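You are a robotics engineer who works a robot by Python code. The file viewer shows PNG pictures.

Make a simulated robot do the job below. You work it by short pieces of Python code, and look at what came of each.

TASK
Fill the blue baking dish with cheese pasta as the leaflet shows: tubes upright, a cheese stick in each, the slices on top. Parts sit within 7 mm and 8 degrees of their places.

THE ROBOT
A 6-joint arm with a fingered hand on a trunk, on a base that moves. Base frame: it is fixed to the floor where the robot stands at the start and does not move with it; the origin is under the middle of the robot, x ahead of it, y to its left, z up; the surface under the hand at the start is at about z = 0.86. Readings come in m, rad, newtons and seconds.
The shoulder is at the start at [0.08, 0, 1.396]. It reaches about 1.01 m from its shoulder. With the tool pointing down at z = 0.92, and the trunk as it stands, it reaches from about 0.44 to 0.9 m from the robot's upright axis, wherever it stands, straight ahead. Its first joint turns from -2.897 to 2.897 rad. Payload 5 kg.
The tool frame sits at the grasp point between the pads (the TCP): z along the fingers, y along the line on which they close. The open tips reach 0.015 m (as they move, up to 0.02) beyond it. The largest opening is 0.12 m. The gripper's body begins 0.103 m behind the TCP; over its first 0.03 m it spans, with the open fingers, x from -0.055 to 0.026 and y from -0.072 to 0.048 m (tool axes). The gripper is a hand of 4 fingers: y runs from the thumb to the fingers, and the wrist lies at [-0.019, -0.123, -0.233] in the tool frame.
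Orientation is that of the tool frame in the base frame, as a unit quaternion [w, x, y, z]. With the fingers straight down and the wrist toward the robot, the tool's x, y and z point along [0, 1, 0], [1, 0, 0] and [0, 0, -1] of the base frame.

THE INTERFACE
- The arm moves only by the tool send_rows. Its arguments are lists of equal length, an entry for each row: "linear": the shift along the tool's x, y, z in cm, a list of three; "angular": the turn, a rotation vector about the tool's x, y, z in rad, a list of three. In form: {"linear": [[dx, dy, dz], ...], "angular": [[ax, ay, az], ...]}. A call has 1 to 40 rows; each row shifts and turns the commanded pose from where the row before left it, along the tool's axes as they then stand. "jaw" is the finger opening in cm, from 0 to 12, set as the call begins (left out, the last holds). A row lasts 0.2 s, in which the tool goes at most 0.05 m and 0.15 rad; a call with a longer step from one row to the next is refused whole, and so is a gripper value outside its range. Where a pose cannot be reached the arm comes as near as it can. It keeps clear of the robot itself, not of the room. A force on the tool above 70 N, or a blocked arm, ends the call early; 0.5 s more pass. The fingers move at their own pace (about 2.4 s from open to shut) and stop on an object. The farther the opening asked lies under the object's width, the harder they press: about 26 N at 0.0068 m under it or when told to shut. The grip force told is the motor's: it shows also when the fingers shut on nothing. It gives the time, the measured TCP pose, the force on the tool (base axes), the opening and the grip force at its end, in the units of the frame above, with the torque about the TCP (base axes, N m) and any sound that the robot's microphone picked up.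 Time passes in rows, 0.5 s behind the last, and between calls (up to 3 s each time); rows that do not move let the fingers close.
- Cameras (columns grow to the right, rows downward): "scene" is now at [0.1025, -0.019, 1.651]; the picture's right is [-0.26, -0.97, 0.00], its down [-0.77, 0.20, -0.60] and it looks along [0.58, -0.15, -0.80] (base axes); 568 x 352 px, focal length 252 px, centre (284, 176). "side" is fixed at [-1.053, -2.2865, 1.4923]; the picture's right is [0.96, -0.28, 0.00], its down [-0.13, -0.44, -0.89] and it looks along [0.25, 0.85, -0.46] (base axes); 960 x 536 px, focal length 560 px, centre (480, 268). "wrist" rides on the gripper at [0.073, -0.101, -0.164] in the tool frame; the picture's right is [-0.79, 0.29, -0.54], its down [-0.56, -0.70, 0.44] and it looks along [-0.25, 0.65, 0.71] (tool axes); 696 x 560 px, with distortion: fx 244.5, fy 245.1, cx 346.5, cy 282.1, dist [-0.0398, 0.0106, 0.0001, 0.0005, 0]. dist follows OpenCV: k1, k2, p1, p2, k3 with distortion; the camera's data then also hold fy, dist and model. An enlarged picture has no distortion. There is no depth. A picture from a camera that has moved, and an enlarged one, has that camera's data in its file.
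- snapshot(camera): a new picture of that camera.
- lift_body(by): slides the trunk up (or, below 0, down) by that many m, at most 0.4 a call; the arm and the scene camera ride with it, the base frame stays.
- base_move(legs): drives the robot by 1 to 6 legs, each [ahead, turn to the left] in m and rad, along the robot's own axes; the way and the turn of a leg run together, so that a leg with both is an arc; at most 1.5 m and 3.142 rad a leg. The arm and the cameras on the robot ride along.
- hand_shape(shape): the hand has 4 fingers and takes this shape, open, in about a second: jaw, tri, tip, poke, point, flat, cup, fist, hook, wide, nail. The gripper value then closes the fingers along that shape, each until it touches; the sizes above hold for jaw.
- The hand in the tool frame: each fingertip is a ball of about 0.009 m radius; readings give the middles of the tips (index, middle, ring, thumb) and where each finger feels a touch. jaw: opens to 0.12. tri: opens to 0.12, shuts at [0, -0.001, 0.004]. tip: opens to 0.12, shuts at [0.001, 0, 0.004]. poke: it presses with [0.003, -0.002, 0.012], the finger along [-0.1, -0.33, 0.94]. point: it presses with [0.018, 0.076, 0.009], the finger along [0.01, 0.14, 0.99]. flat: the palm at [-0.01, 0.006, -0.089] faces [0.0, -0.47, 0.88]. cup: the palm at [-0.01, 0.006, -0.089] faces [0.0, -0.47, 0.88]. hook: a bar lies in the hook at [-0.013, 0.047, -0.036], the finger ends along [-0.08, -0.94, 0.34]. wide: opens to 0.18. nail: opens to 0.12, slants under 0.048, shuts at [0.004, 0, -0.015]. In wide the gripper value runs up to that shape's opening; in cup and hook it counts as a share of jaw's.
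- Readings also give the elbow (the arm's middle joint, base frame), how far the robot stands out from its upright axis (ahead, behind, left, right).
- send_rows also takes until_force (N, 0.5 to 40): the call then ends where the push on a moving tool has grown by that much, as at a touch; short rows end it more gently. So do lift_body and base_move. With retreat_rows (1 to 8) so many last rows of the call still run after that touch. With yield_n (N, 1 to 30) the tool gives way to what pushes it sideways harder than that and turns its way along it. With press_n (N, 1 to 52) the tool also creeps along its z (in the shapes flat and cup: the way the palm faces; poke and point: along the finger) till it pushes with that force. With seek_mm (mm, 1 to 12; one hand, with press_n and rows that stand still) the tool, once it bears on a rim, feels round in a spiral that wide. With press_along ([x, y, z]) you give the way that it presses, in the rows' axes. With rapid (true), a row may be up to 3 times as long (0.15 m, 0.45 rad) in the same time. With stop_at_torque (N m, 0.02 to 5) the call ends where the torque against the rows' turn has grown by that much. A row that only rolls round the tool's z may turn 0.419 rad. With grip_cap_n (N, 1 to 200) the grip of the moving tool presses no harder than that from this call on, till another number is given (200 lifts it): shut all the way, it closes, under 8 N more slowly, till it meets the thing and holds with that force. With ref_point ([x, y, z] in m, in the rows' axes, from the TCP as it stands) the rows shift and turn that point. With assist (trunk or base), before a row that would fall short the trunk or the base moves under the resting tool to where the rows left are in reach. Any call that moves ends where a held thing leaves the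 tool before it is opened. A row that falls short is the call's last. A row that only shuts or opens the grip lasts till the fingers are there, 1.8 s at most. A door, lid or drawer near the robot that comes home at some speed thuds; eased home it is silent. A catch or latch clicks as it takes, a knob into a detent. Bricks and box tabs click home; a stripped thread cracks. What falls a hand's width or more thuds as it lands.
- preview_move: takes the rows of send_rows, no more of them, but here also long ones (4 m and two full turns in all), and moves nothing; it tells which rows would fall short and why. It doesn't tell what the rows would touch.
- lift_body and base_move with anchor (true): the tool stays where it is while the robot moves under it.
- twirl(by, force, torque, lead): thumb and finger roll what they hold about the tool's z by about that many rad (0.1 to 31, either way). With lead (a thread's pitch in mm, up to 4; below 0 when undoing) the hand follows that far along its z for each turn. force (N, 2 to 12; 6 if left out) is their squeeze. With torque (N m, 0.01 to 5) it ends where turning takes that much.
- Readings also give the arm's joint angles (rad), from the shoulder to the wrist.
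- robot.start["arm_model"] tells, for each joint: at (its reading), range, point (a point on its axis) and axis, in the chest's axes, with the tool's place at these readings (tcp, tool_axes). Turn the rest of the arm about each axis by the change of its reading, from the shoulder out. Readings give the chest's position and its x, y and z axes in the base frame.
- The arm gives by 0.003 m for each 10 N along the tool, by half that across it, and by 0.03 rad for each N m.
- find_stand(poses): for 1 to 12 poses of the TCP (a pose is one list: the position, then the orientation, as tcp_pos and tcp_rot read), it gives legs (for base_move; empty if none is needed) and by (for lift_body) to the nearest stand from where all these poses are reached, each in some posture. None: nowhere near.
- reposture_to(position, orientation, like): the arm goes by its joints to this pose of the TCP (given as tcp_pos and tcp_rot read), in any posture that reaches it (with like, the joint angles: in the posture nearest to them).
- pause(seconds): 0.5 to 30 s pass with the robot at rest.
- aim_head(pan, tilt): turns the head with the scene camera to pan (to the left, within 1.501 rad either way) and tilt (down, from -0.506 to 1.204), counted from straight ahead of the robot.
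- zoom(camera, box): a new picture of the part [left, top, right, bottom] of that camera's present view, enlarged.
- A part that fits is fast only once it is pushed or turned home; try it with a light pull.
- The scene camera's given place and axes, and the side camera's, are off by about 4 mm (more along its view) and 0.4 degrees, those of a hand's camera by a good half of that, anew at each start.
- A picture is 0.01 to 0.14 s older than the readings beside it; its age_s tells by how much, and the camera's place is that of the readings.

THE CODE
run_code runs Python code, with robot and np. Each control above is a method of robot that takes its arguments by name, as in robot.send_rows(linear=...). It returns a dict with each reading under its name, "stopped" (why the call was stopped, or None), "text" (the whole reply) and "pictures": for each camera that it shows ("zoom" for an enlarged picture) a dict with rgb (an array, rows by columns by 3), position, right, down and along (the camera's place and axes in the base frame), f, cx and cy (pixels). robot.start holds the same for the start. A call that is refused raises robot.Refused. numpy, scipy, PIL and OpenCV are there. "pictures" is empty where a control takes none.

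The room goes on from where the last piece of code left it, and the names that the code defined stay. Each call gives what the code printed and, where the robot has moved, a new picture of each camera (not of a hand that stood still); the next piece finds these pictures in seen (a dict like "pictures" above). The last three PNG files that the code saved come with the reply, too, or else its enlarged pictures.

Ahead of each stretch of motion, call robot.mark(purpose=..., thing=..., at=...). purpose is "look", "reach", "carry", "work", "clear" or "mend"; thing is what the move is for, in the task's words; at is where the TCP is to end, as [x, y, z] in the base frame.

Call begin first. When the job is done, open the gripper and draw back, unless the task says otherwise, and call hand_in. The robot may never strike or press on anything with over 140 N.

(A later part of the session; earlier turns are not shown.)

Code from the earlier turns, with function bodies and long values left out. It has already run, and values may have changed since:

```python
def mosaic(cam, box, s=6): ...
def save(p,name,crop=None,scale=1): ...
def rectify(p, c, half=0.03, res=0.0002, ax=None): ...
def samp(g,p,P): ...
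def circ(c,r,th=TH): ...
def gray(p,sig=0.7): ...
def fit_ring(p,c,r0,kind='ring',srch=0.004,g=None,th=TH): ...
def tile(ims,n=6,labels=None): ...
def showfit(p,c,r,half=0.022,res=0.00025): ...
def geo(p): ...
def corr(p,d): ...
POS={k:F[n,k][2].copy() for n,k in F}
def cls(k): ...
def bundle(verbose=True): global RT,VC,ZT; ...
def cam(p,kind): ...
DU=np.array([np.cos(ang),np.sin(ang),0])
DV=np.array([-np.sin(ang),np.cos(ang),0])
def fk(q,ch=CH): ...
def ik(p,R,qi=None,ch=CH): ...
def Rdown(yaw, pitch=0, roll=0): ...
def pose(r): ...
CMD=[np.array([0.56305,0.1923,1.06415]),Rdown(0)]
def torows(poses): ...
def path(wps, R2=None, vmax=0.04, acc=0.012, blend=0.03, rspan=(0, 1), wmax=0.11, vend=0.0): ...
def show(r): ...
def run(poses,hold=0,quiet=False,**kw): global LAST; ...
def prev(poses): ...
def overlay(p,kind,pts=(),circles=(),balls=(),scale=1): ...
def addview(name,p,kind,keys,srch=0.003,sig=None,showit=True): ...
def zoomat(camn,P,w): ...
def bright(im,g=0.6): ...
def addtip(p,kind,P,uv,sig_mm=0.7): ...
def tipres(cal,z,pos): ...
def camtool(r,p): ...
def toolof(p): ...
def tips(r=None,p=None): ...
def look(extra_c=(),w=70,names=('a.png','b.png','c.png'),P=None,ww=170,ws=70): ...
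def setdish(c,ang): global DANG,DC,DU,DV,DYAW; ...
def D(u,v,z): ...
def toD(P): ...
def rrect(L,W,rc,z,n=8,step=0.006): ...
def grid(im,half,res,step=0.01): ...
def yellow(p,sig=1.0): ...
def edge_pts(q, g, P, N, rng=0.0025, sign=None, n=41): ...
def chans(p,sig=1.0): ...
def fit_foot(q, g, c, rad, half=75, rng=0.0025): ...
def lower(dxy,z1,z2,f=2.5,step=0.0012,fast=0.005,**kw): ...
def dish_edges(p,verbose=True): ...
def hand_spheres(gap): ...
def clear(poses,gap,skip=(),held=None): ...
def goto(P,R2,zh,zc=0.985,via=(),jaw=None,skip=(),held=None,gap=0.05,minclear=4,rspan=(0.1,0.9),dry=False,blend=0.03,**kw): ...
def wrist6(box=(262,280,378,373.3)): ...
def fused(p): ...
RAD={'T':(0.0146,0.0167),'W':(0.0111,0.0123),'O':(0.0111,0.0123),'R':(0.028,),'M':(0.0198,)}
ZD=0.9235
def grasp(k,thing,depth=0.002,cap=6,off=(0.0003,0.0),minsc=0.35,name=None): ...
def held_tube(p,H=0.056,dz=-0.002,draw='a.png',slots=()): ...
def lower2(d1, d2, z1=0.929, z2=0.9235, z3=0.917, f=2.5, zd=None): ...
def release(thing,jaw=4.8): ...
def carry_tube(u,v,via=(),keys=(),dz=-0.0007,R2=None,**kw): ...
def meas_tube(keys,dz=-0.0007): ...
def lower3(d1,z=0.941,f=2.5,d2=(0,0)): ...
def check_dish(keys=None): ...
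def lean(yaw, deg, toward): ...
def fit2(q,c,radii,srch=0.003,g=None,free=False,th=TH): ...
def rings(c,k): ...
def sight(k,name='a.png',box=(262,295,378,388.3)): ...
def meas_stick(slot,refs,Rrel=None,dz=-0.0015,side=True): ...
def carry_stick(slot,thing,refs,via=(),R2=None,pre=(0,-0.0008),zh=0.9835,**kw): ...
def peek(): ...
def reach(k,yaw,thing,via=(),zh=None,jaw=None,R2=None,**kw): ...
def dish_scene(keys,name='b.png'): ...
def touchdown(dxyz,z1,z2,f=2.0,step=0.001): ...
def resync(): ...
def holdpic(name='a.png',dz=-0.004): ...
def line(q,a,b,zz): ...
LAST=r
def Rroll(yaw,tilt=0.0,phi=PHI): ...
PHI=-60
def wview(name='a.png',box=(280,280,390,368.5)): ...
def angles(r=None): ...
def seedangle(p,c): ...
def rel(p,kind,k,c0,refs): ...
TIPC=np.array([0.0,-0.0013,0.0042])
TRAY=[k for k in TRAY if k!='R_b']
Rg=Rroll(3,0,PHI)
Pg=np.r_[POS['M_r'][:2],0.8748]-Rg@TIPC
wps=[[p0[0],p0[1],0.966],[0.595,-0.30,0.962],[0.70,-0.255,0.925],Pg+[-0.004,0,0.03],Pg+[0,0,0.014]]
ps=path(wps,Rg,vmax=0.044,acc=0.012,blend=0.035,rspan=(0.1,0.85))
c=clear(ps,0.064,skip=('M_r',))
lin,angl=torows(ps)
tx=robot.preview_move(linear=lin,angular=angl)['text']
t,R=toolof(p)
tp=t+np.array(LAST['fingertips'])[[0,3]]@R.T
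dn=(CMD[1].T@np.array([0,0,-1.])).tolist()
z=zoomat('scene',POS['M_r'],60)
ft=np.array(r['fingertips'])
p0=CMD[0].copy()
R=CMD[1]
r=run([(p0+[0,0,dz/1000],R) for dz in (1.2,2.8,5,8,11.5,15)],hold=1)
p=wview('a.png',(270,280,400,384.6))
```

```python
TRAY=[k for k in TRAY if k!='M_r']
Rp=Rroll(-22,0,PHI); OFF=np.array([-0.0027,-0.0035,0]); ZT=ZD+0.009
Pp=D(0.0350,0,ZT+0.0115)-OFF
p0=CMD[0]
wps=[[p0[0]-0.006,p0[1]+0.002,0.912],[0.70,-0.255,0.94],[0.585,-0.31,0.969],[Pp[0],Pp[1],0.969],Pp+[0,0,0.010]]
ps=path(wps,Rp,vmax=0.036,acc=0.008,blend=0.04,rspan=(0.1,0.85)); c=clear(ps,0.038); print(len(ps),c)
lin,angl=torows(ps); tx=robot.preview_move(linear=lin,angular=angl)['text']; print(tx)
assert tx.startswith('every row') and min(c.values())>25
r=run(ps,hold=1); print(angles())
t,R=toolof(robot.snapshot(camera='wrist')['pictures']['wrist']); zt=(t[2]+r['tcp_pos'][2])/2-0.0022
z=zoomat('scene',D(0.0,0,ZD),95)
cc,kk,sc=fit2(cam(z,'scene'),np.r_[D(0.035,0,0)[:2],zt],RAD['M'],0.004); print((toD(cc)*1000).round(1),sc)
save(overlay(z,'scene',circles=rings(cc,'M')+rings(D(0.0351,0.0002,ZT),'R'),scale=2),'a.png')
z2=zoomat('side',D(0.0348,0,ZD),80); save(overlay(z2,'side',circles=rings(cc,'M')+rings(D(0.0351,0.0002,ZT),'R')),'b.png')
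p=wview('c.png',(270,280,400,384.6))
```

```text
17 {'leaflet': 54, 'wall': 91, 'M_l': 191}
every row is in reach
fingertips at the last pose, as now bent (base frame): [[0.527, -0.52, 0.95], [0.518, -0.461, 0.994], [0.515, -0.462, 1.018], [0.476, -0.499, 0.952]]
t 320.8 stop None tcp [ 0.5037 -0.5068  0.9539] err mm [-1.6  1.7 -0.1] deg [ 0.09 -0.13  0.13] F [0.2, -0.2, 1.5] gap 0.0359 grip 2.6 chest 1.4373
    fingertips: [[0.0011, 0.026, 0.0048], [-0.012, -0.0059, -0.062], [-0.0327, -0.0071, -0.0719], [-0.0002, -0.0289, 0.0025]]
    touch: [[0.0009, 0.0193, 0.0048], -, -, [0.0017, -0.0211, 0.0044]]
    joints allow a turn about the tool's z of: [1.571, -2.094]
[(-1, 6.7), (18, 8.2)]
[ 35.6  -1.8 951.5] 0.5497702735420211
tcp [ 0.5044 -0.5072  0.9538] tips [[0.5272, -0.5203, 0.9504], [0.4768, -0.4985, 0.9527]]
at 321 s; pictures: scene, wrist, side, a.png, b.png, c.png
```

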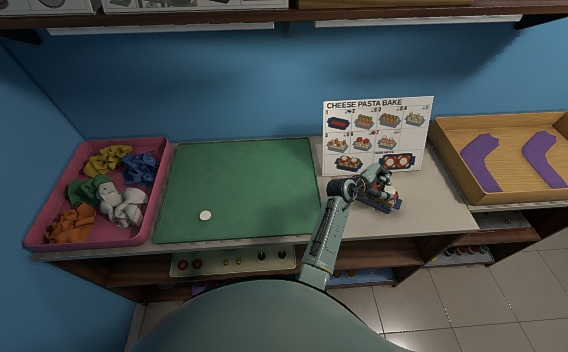

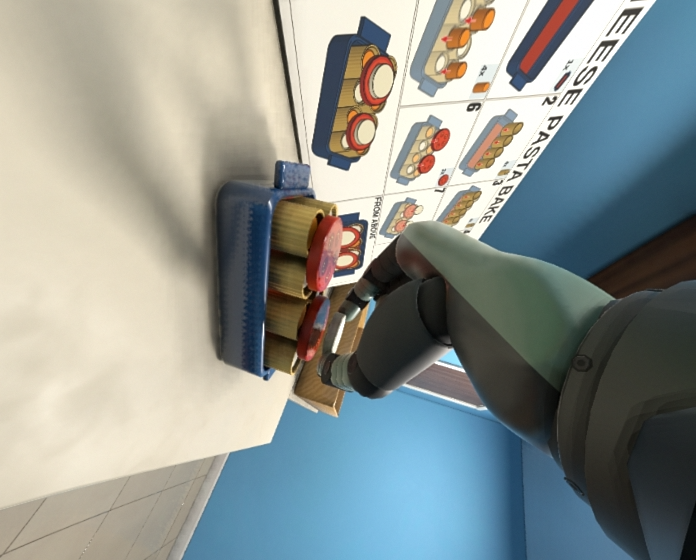

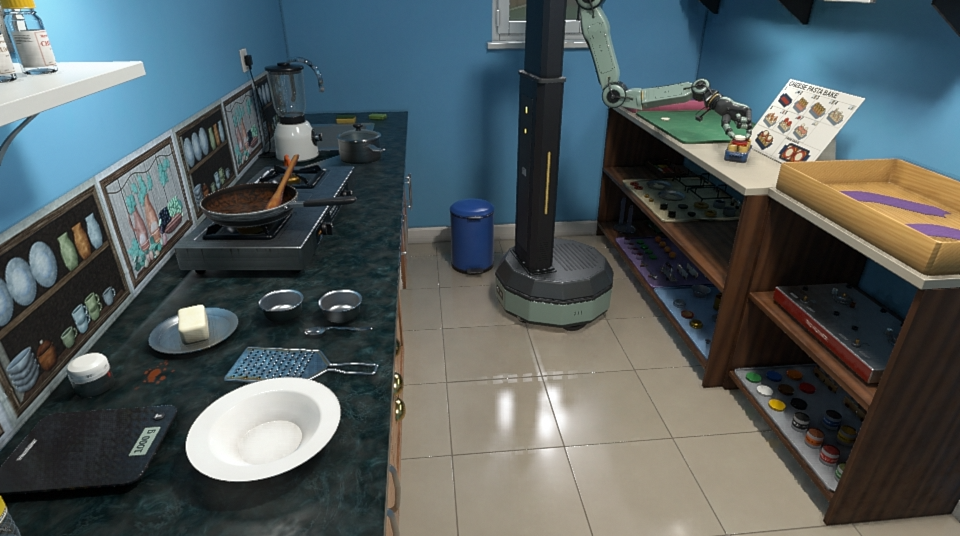

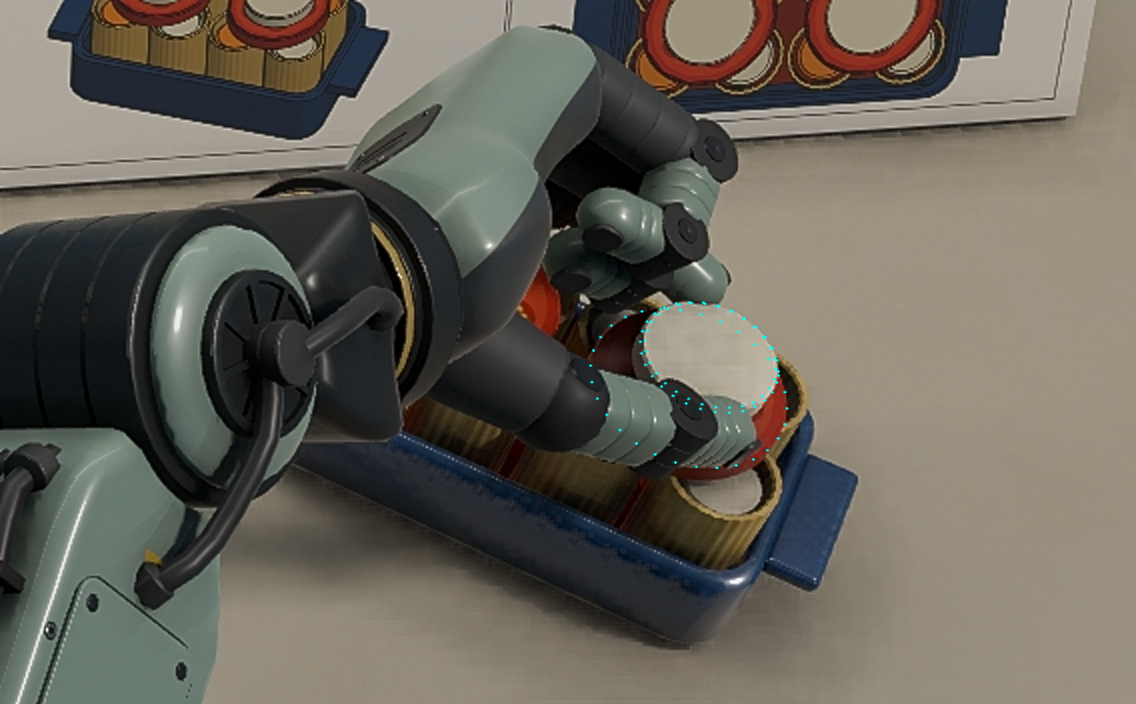

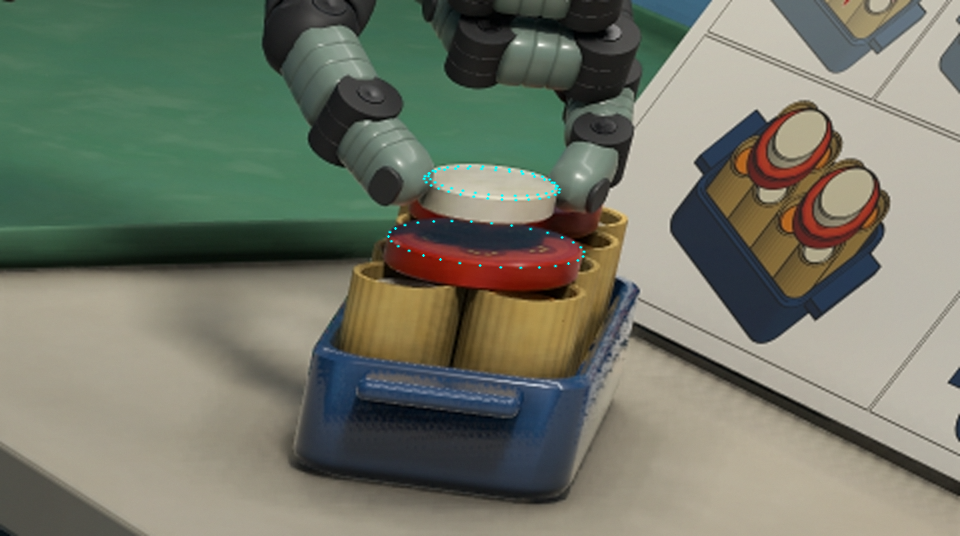

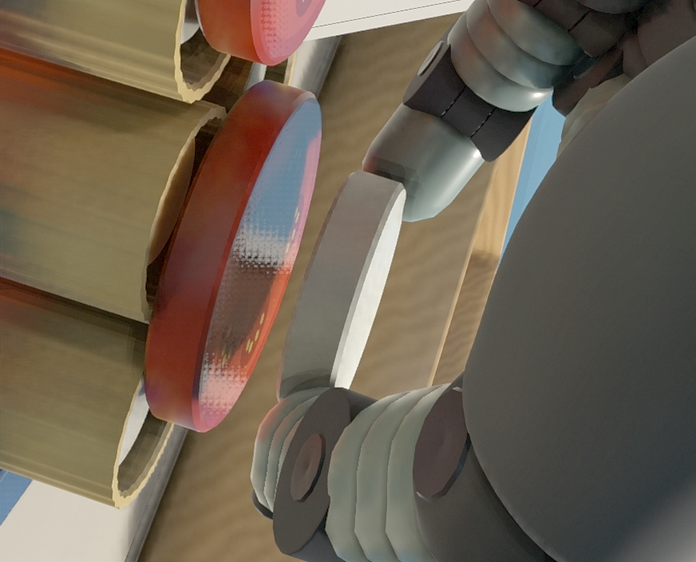

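```python
z0=CMD[0][2]
r=touchdown(-0.0006*DU+0.0016*DV,z0-0.0075,z0-0.0125,f=1.3,step=0.001)
print(angles(), r['wrist_torque'])
holdpic('b.png',0.004)
p=wview('a.png',(270,280,400,384.6))
```

```text
t 322.6 stop stopped in row 7: the force on the tool changed by as much as was asked; the commanded pose now lies on the row's line, as far along as the tool got tcp [ 0.5072 -0.5074  0.9439] err mm [0.3 1.8 2.4] deg [ 0.09 -0.13  0.13] F [1.2, 0.6, 1.0] gap 0.0352 grip 3.0 chest 1.4357
    fingertips: [[0.0011, 0.026, 0.0048], [-0.012, -0.0059, -0.062], [-0.0327, -0.0071, -0.0719], [-0.0002, -0.0289, 0.0025]]
    touch: [[0.002, 0.0195, 0.0052], -, -, [0.0016, -0.0196, 0.0047]]
    joints allow a turn about the tool's z of: [1.571, -2.094]
    stopped in row 7: the force on the tool changed by as much as was asked; the commanded pose now lies on the row's line, as far along as the tool got
STOPPED; CMD set to measured
[(9, 6.6), (16, 9.7)] [0.0, -0.02, 0.01]
tcp [ 0.5067 -0.508   0.9444] tips [[0.5294, -0.5211, 0.9411], [0.479, -0.4993, 0.9433]]
at 323 s; pictures: scene, wrist, side, b.png, a.png
```

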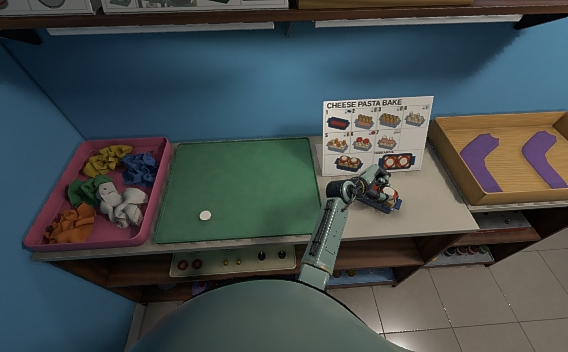

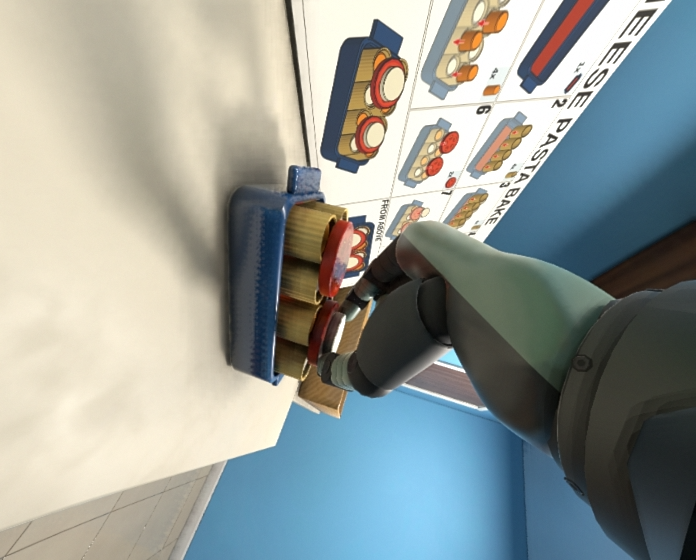

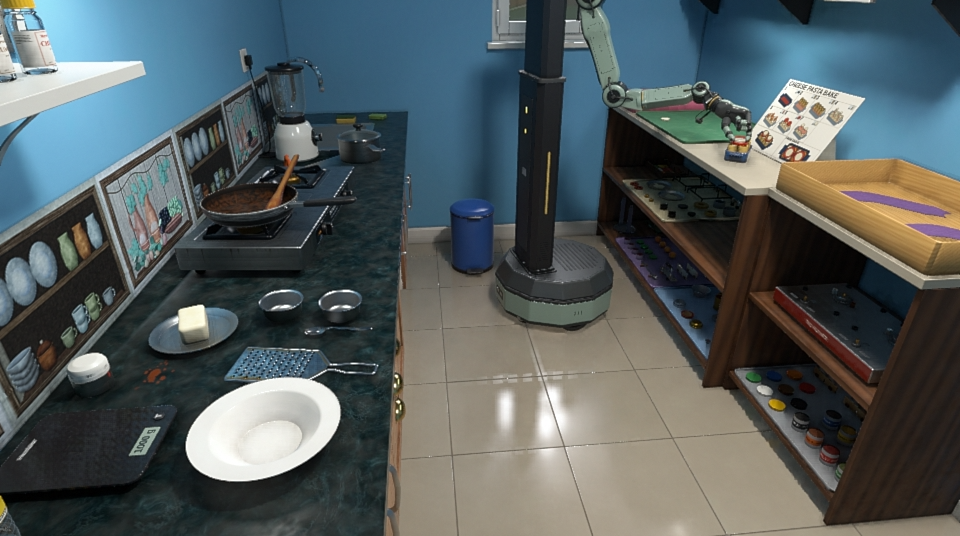

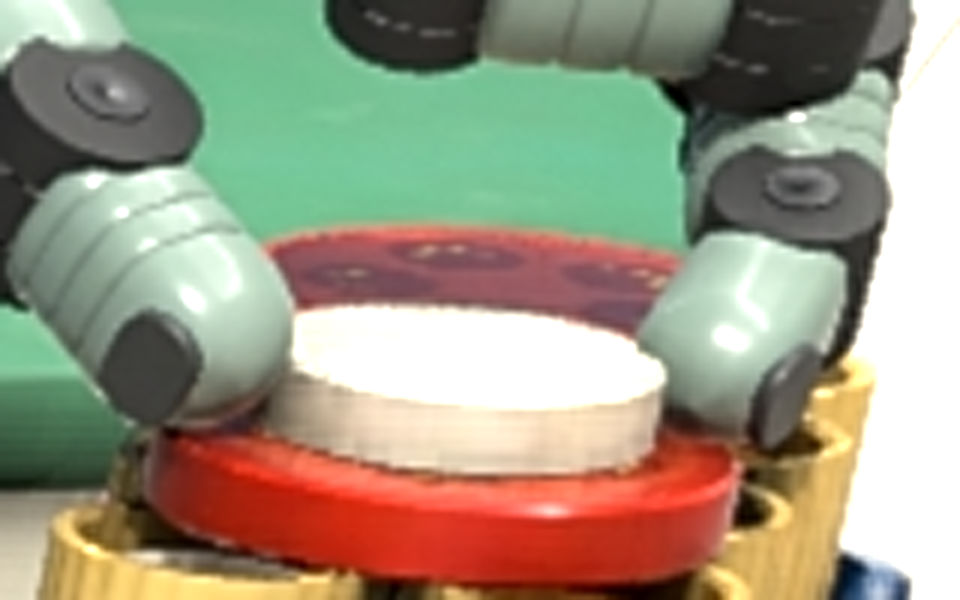

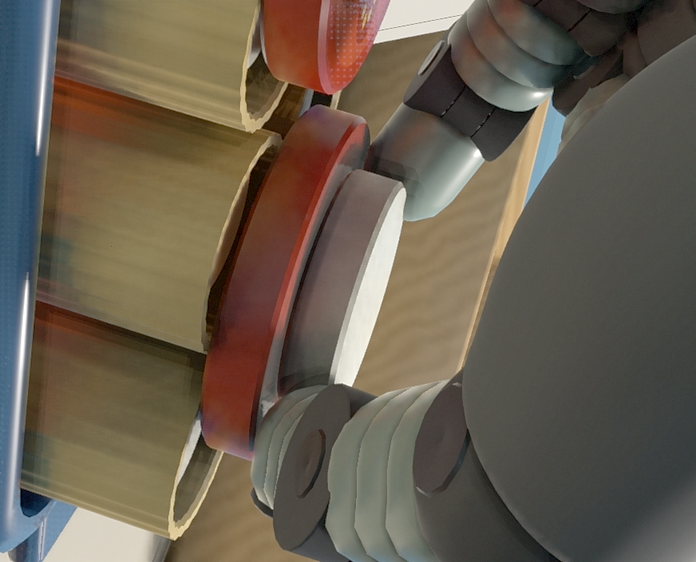

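```python
Rg=Rroll(20,0,PHI); Pg=np.r_[POS['M_l'][:2]+[0.0003,0.0002],0.8748]-Rg@TIPC
def plan():
    p0=CMD[0]
    wps=[[p0[0],p0[1],0.977],[0.53,-0.36,0.977],[0.595,0.06,0.935],Pg+[0,0,0.034],Pg+[0,0,0.014]]
    return path(wps,Rg,vmax=0.047,acc=0.012,blend=0.035,rspan=(0.1,0.75))
ps=plan(); c=clear(ps,0.047,skip=('M_l',)); print(len(ps),c)
print([ (p-CMD[0]).round(3).tolist() for p,_ in ps[:4]])
print('camera y,z',[(p+R@[0.0765,-0.11,-0.174]).round(3).tolist() for p,R in ps[-7:]])
lin,angl=torows(ps); tx=robot.preview_move(linear=lin,angular=angl)['text']; print(tx)
assert tx.startswith('every row') and min(c.values())>25
robot.mark(purpose='clear',thing='white cheese slice',at=(CMD[0]+[0,0,0.03]).tolist())
run([(CMD[0]+[0,0,0.0008],CMD[1])],quiet=True)
release('white cheese slice',4.7)
robot.mark(purpose='reach',thing='white cheese slice',at=Pg.tolist())
r=run(plan(),hold=1); print(r['joint angles'])
p=wview('a.png',(270,280,400,384.6)); save(overlay(p,'wrist',circles=rings(POS['M_l'],'M')),'a.png')
t,R=toolof(p); tp=t+np.array(LAST['fingertips'])[[0,3]]@R.T
z=zoomat('scene',POS['M_l'],60); save(overlay(z,'scene',circles=rings(POS['M_l'],'M'),balls=tp,scale=2),'b.png')
z=zoomat('scene',D(0.0,0,ZD),95)
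for u,k,zz in ((-0.0348,'R',ZT),(0.0348,'R',ZT),(0.0348,'M',ZT+0.009)):
    cc,kk,sc=fit2(cam(z,'scene'),D(u,0,zz),RAD[k],0.004); print(k,(toD(cc)*1000).round(1),sc)
save(overlay(z,'scene',circles=rings(D(0.0348,0,ZT),'R')+rings(D(-0.0348,0,ZT),'R')+rings(D(0.0348,0,ZT+0.009),'M'),scale=2),'c.png')
```

```text
19 {'leaflet': 101, 'wall': 302}
[[0.0, 0.001, 0.008], [0.001, 0.01, 0.025], [0.006, 0.039, 0.033], [0.013, 0.082, 0.033]]
camera y,z [[0.418, 0.122, 0.964], [0.421, 0.162, 0.96], [0.428, 0.207, 0.953], [0.435, 0.249, 0.943], [0.44, 0.278, 0.933], [0.442, 0.292, 0.92], [0.442, 0.293, 0.912]]
every row is in reach
fingertips at the last pose, as now bent (base frame): [[0.636, 0.16, 0.886], [0.589, 0.198, 0.93], [0.588, 0.195, 0.954], [0.583, 0.142, 0.888]]
t 328.7 stop None tcp [0.6104 0.1543 0.8902] err mm [ 0.3  1.2 -0.7] deg [ 0.01  0.03 -0.07] F [-0.2, -0.6, 0.2] gap 0.0455 grip 0.1 chest 1.4357
    fingertips: [[0.0001, 0.0319, 0.0061], [-0.0113, -0.005, -0.0558], [-0.033, -0.0086, -0.0662], [-0.0014, -0.0343, 0.0037]]
    joints allow a turn about the tool's z of: [1.047, -2.269]
[-0.695, 0.19, 0.0, 1.433, -1.117, -1.257, 0.131]
tcp [0.6109 0.1535 0.8903] tips [[0.6426, 0.1594, 0.8872], [0.5799, 0.1382, 0.8897]]
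R [-34.8  -1.6 932.5] 0.9373640072707686
R [3.540e+01 2.000e-01 9.325e+02] 0.9287825866658532
M [ 3.480e+01 -5.000e-01  9.415e+02] 0.7903880818569957
at 329 s; pictures: scene, wrist, side, a.png, b.png, c.png
```

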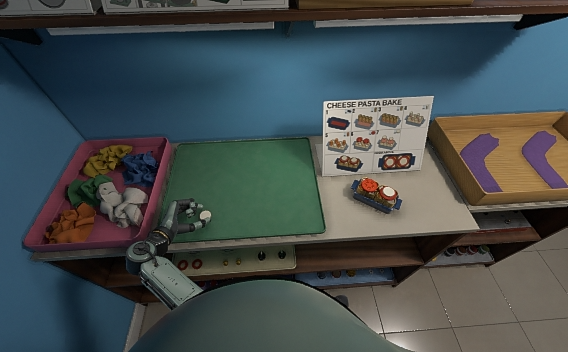

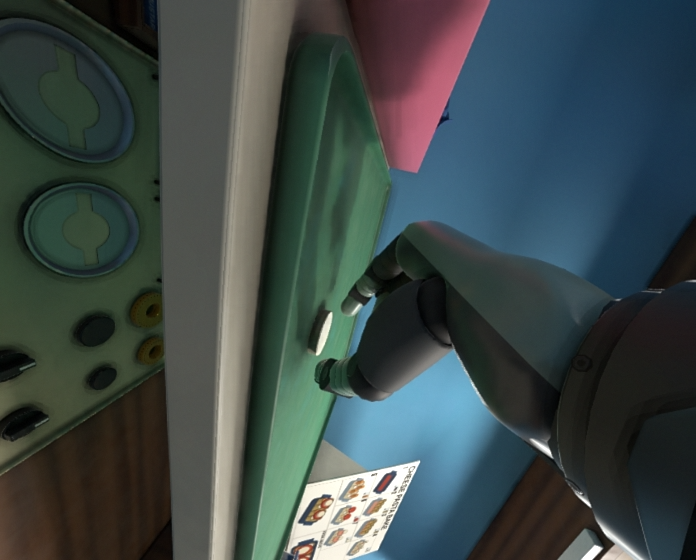

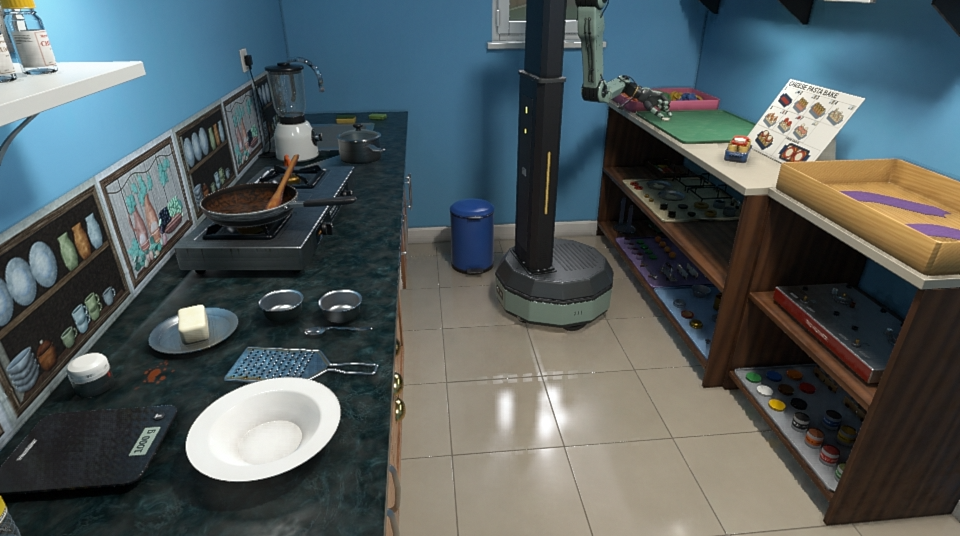

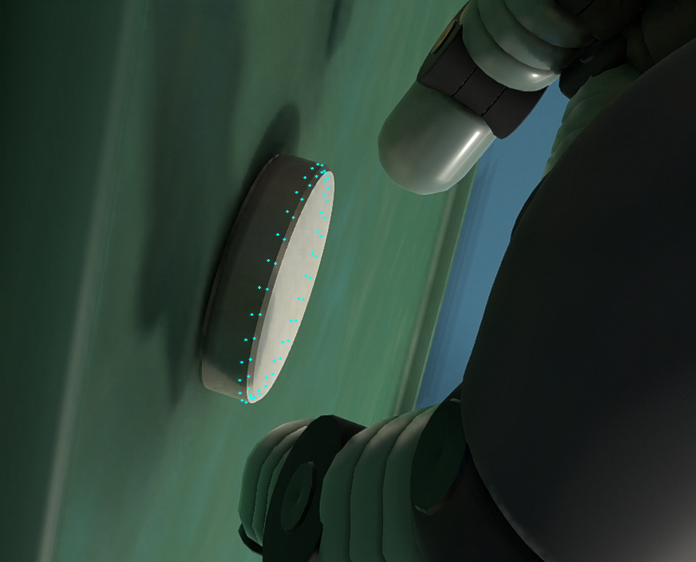

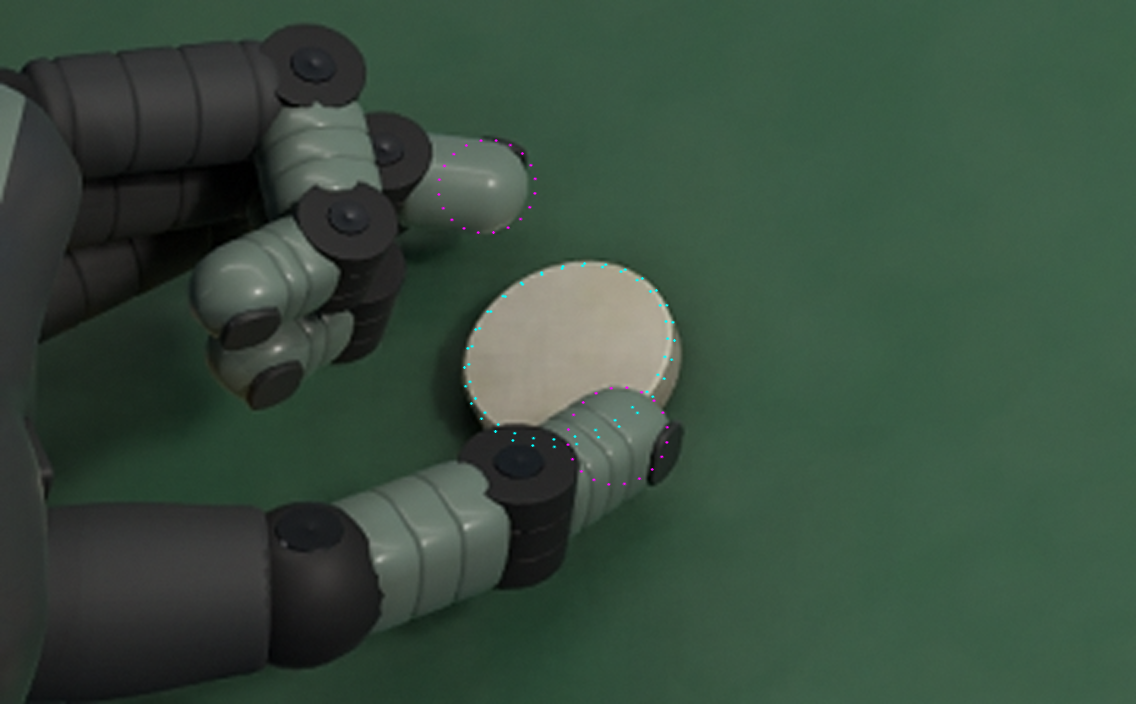

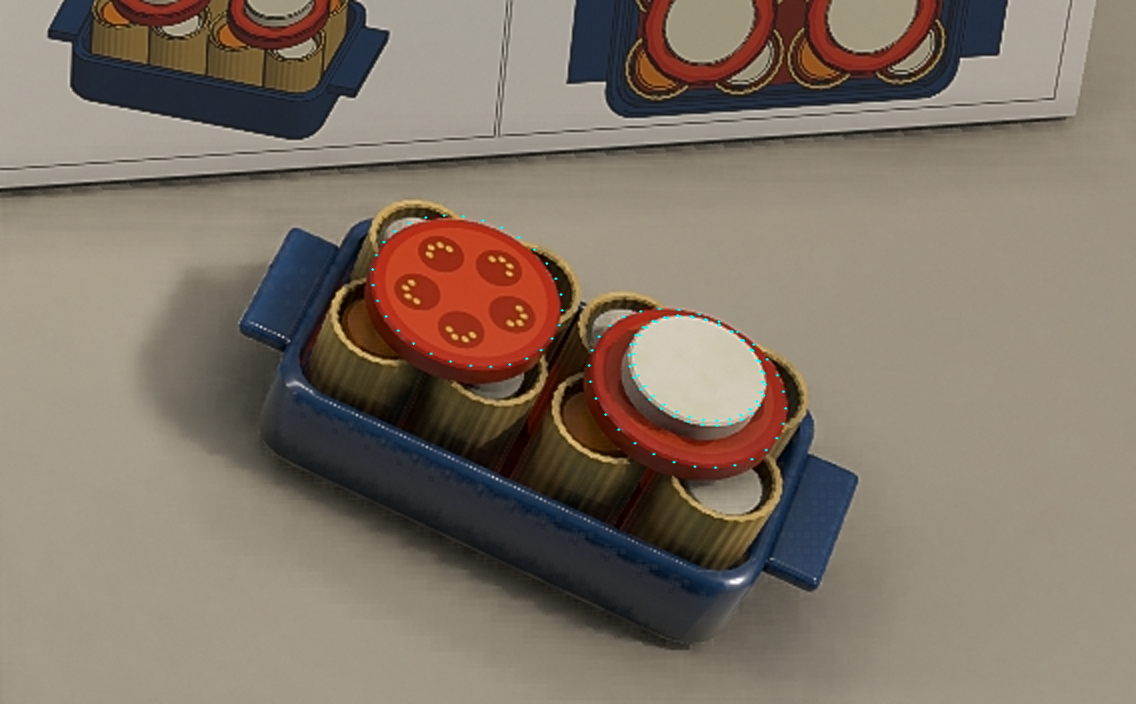

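```python
dn=(CMD[1].T@np.array([0,0,-1.])).tolist()
p0=CMD[0].copy(); R=CMD[1]
r=run([(p0+[-0.0008*i/4,-0.0002*i/4,-dz/1000],R) for i,dz in enumerate((3,6.5,9,10.5),1)],hold=6,press_n=4,press_along=dn)
print(tips().round(4)[[0,3]], r['wrist_torque'])
p=wview('a.png',(270,280,400,384.6))
z=zoomat('scene',POS['M_l'],60); save(z['rgb'],'c.png')
```

```text
t 331.2 stop None tcp [0.6113 0.155  0.8742] err mm [ 2.   2.1 -6.2] deg [-0.02 -0.19  0.04] F [-0.1, -0.1, 3.7] gap 0.0451 grip 1.8 chest 1.4357
    mean force: [0.46, -0.3, 5.1]
    fingertips: [[-0.0003, 0.0309, 0.0039], [-0.0116, -0.006, -0.0618], [-0.0331, -0.0068, -0.0714], [-0.001, -0.0309, 0.0037]]
    touch: [[0.0039, 0.034, 0.0142], -, -, [0.0036, -0.0336, 0.0149]]
    joints allow a turn about the tool's z of: [1.047, -2.094]
[[0.6408 0.162  0.8754]
 [0.5828 0.1407 0.8759]] [0.0, -0.05, 0.02]
tcp [0.6104 0.1542 0.8772] tips [[0.6406, 0.1615, 0.8756], [0.5826, 0.1402, 0.8761]]
at 331 s; pictures: scene, wrist, side, a.png, c.png
```

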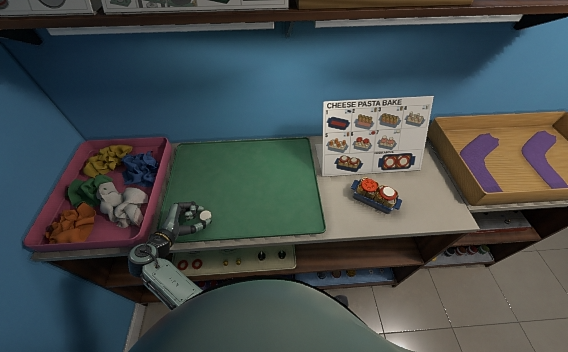

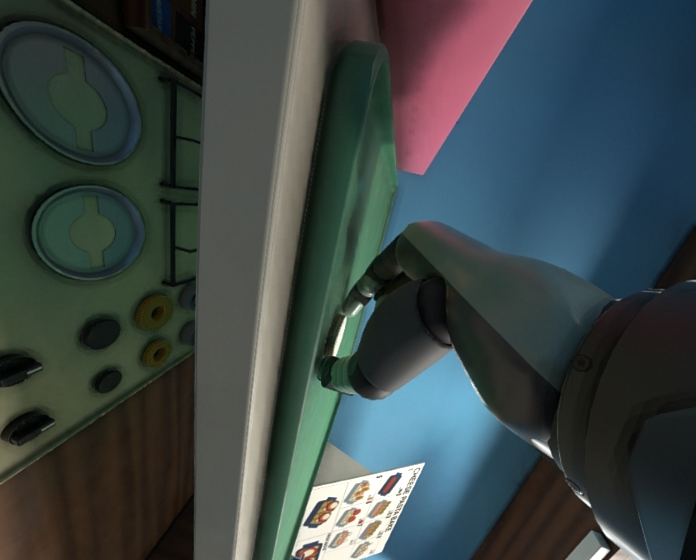

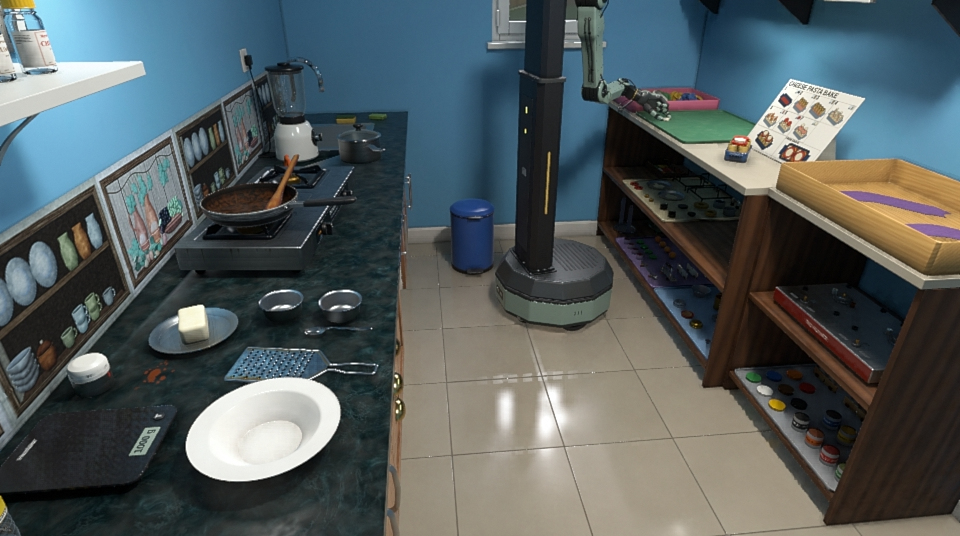

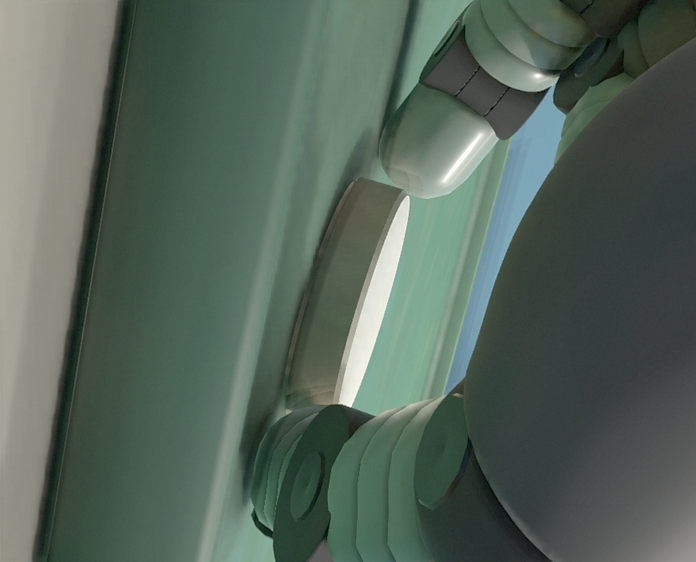

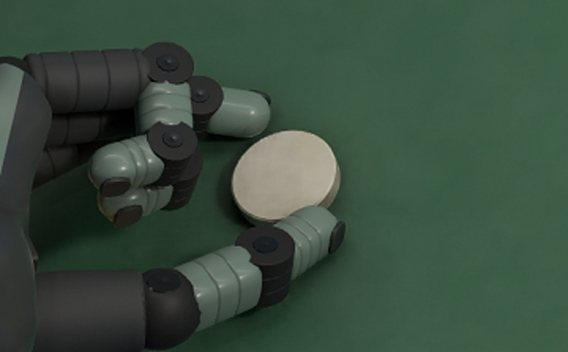

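```python
r=run([],hold=6,press_n=3,press_along=dn,jaw=0,grip_cap_n=3)
ft=np.array(r['fingertips']); assert 0.050<ft[0,1]-ft[3,1]<0.060 and r['grip_force']>2
resync(); CMD[0][2]-=0.001
robot.mark(purpose='carry',thing='white cheese slice',at=D(-0.0348,0,0.945).tolist())
p0=CMD[0].copy(); R=CMD[1]
r=run([(p0+[0,0,dz/1000],R) for dz in (1.2,2.8,5,8,11.5,15)],hold=1)
print(tips().round(4)[[0,3]],angles())
holdpic('b.png',0.004)
p=wview('a.png',(270,280,400,384.6))
z=zoomat('scene',POS['M_l'],60); save(z['rgb'],'c.png')
```

```text
t 332.6 stop None tcp [0.6115 0.1545 0.8747] err mm [ 2.2  1.6 -5.7] deg [ 0.04 -0.11  0.01] F [0.4, 0.2, 4.1] gap 0.0386 grip 3.0 chest 1.4357
    mean force: [0.31, 0.4, 3.39]
    fingertips: [[-0.0003, 0.0283, 0.0055], [-0.0116, -0.006, -0.0618], [-0.0328, -0.007, -0.0717], [-0.0019, -0.0271, 0.0028]]
    touch: [[0.0027, 0.0251, 0.0092], -, -, [0.0015, -0.0217, 0.0069]]
    joints allow a turn about the tool's z of: [1.047, -2.094]
t 334.1 stop None tcp [0.609  0.1529 0.8891] err mm [-0.3 -0.  -0.4] deg [0.22 0.15 0.05] F [0.3, -0.4, -1.2] gap 0.0386 grip 2.6 chest 1.4357
    fingertips: [[0.0014, 0.0282, 0.0051], [-0.0116, -0.006, -0.0618], [-0.0328, -0.007, -0.0717], [-0.0006, -0.0271, 0.0026]]
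    touch: [[0.0008, 0.0205, 0.0039], -, -, [0.0011, -0.0195, 0.0039]]
    joints allow a turn about the tool's z of: [1.047, -2.269]
[[0.637  0.1579 0.8857]
 [0.5846 0.1402 0.8887]] [(-8, 7.8), (16, 7.9)]
tcp [0.6092 0.1525 0.8894] tips [[0.6369, 0.1587, 0.8856], [0.5846, 0.1409, 0.8886]]
at 334 s; pictures: scene, wrist, side, b.png, a.png, c.png
```

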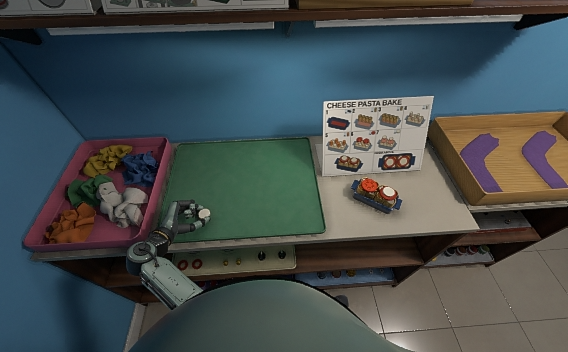

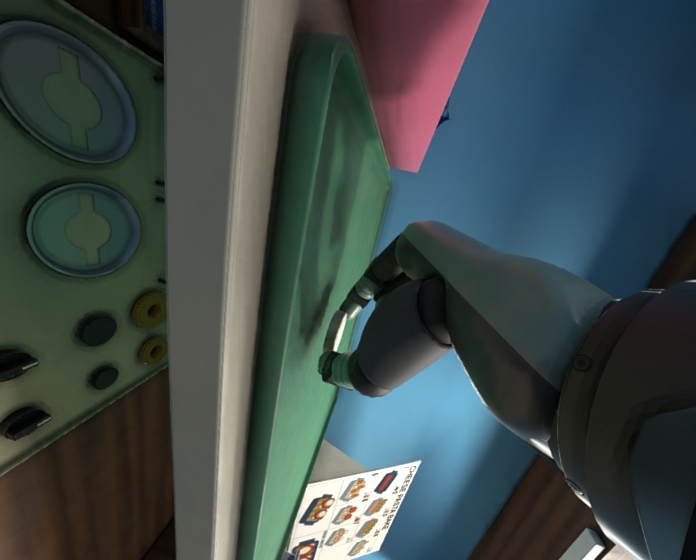

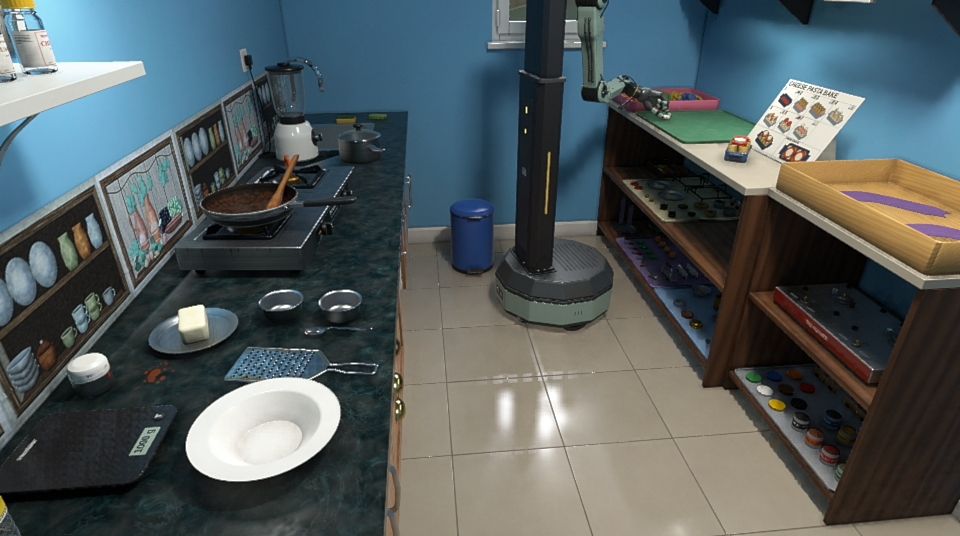

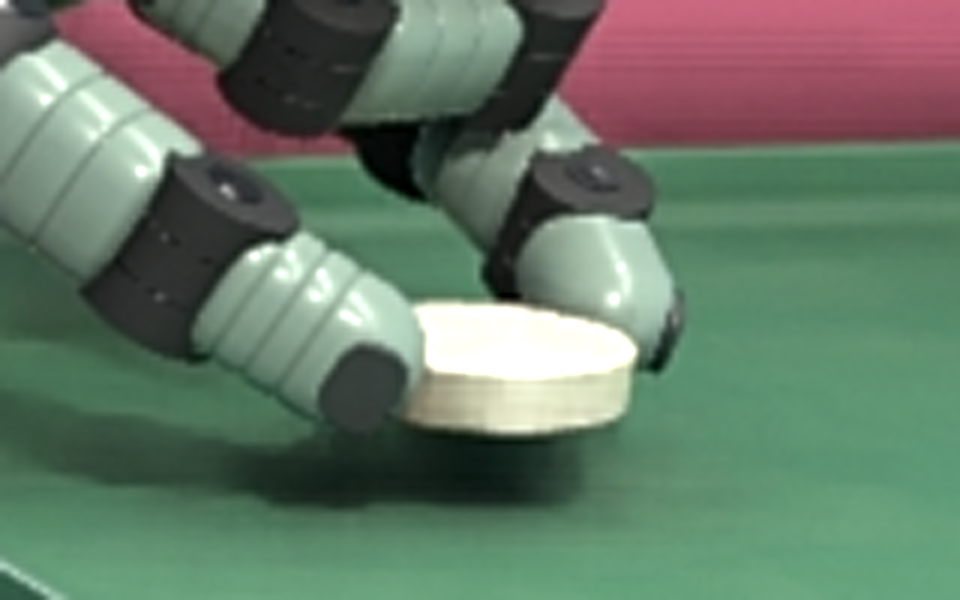

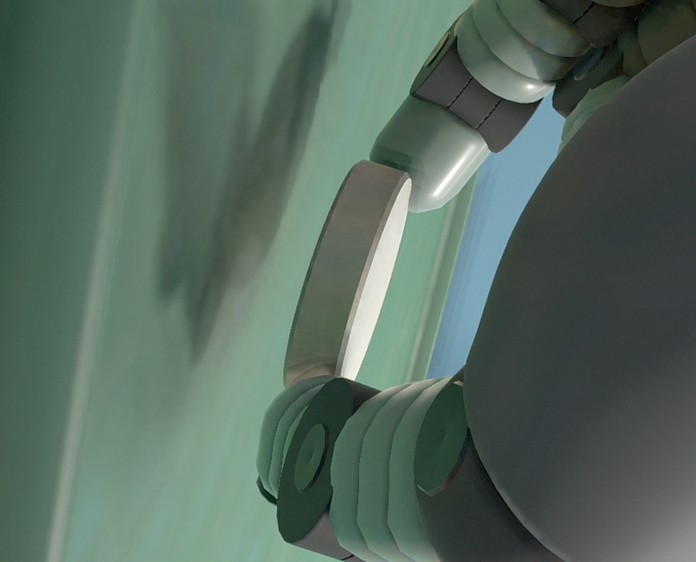

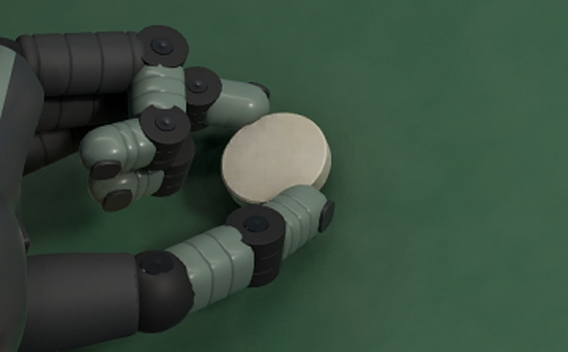

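```python
TRAY=[]
Rp=Rroll(-27,0,PHI); OFF=np.array([-0.0029,-0.0033,0])
Pp=D(-0.0348,-0.0006,ZT+0.0115)-OFF
p0=CMD[0]
wps=[[p0[0],p0[1]-0.006,0.915],[0.59,-0.15,0.955],[0.572,-0.34,0.970],[Pp[0],Pp[1],0.970],Pp+[0,0,0.010]]
ps=path(wps,Rp,vmax=0.038,acc=0.008,blend=0.04,rspan=(0.25,0.9)); c=clear(ps,0.038); print(len(ps),c)
print('camera',[(p+R@[0.0765,-0.11,-0.174]).round(3).tolist() for p,R in ps[::3]])
lin,angl=torows(ps); tx=robot.preview_move(linear=lin,angular=angl)['text']; print(tx)
assert tx.startswith('every row') and min(c.values())>25
r=run(ps,hold=1); print(angles())
t,R=toolof(robot.snapshot(camera='wrist')['pictures']['wrist']); zt=(t[2]+r['tcp_pos'][2])/2-0.0020
z=zoomat('scene',D(0.0,0,ZD),95)
cc,kk,sc=fit2(cam(z,'scene'),np.r_[D(-0.0348,0,0)[:2],zt],RAD['M'],0.004); print((toD(cc)*1000).round(1),sc)
save(overlay(z,'scene',circles=rings(cc,'M')+rings(D(-0.0348,-0.0016,ZT),'R'),scale=2),'a.png')
z2=zoomat('side',D(-0.0348,0,ZD),80); save(overlay(z2,'side',circles=rings(cc,'M')+rings(D(0.0348,-0.0005,ZT+0.009),'M')),'b.png')
p=wview('c.png',(270,280,400,384.6))
```

```text
22 {'leaflet': 68, 'wall': 264}
camera [[0.441, 0.291, 0.915], [0.438, 0.239, 0.942], [0.436, 0.138, 0.957], [0.463, 0.062, 0.971], [0.494, -0.022, 0.981], [0.528, -0.115, 0.989], [0.547, -0.21, 0.991], [0.543, -0.241, 0.975]]
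every row is in reach
fingertips at the last pose, as now bent (base frame): [[0.579, -0.475, 0.951], [0.573, -0.414, 0.995], [0.57, -0.415, 1.019], [0.53, -0.449, 0.953]]
t 338.9 stop None tcp [ 0.5554 -0.4599  0.953 ] err mm [ 0.3 -0.3 -1. ] deg [ 0.06  0.08 -0.15] F [-0.2, 0.2, -0.8] gap 0.0385 grip 3.0 chest 1.4357
    fingertips: [[0.0014, 0.0282, 0.0051], [-0.0116, -0.006, -0.0618], [-0.0328, -0.007, -0.0717], [-0.0006, -0.0271, 0.0026]]
    touch: [[0.0003, 0.0213, 0.0046], -, -, [0.0009, -0.0187, 0.0043]]
    joints allow a turn about the tool's z of: [1.222, -1.92]
[(-10, 7.0), (14, 8.7)]
[-3.510e+01  5.000e-01  9.519e+02] 0.4972738270092083
tcp [ 0.555  -0.4594  0.9539] tips [[0.5784, -0.4756, 0.9503], [0.5297, -0.4493, 0.953]]
at 339 s; pictures: scene, wrist, side, a.png, b.png, c.png
```

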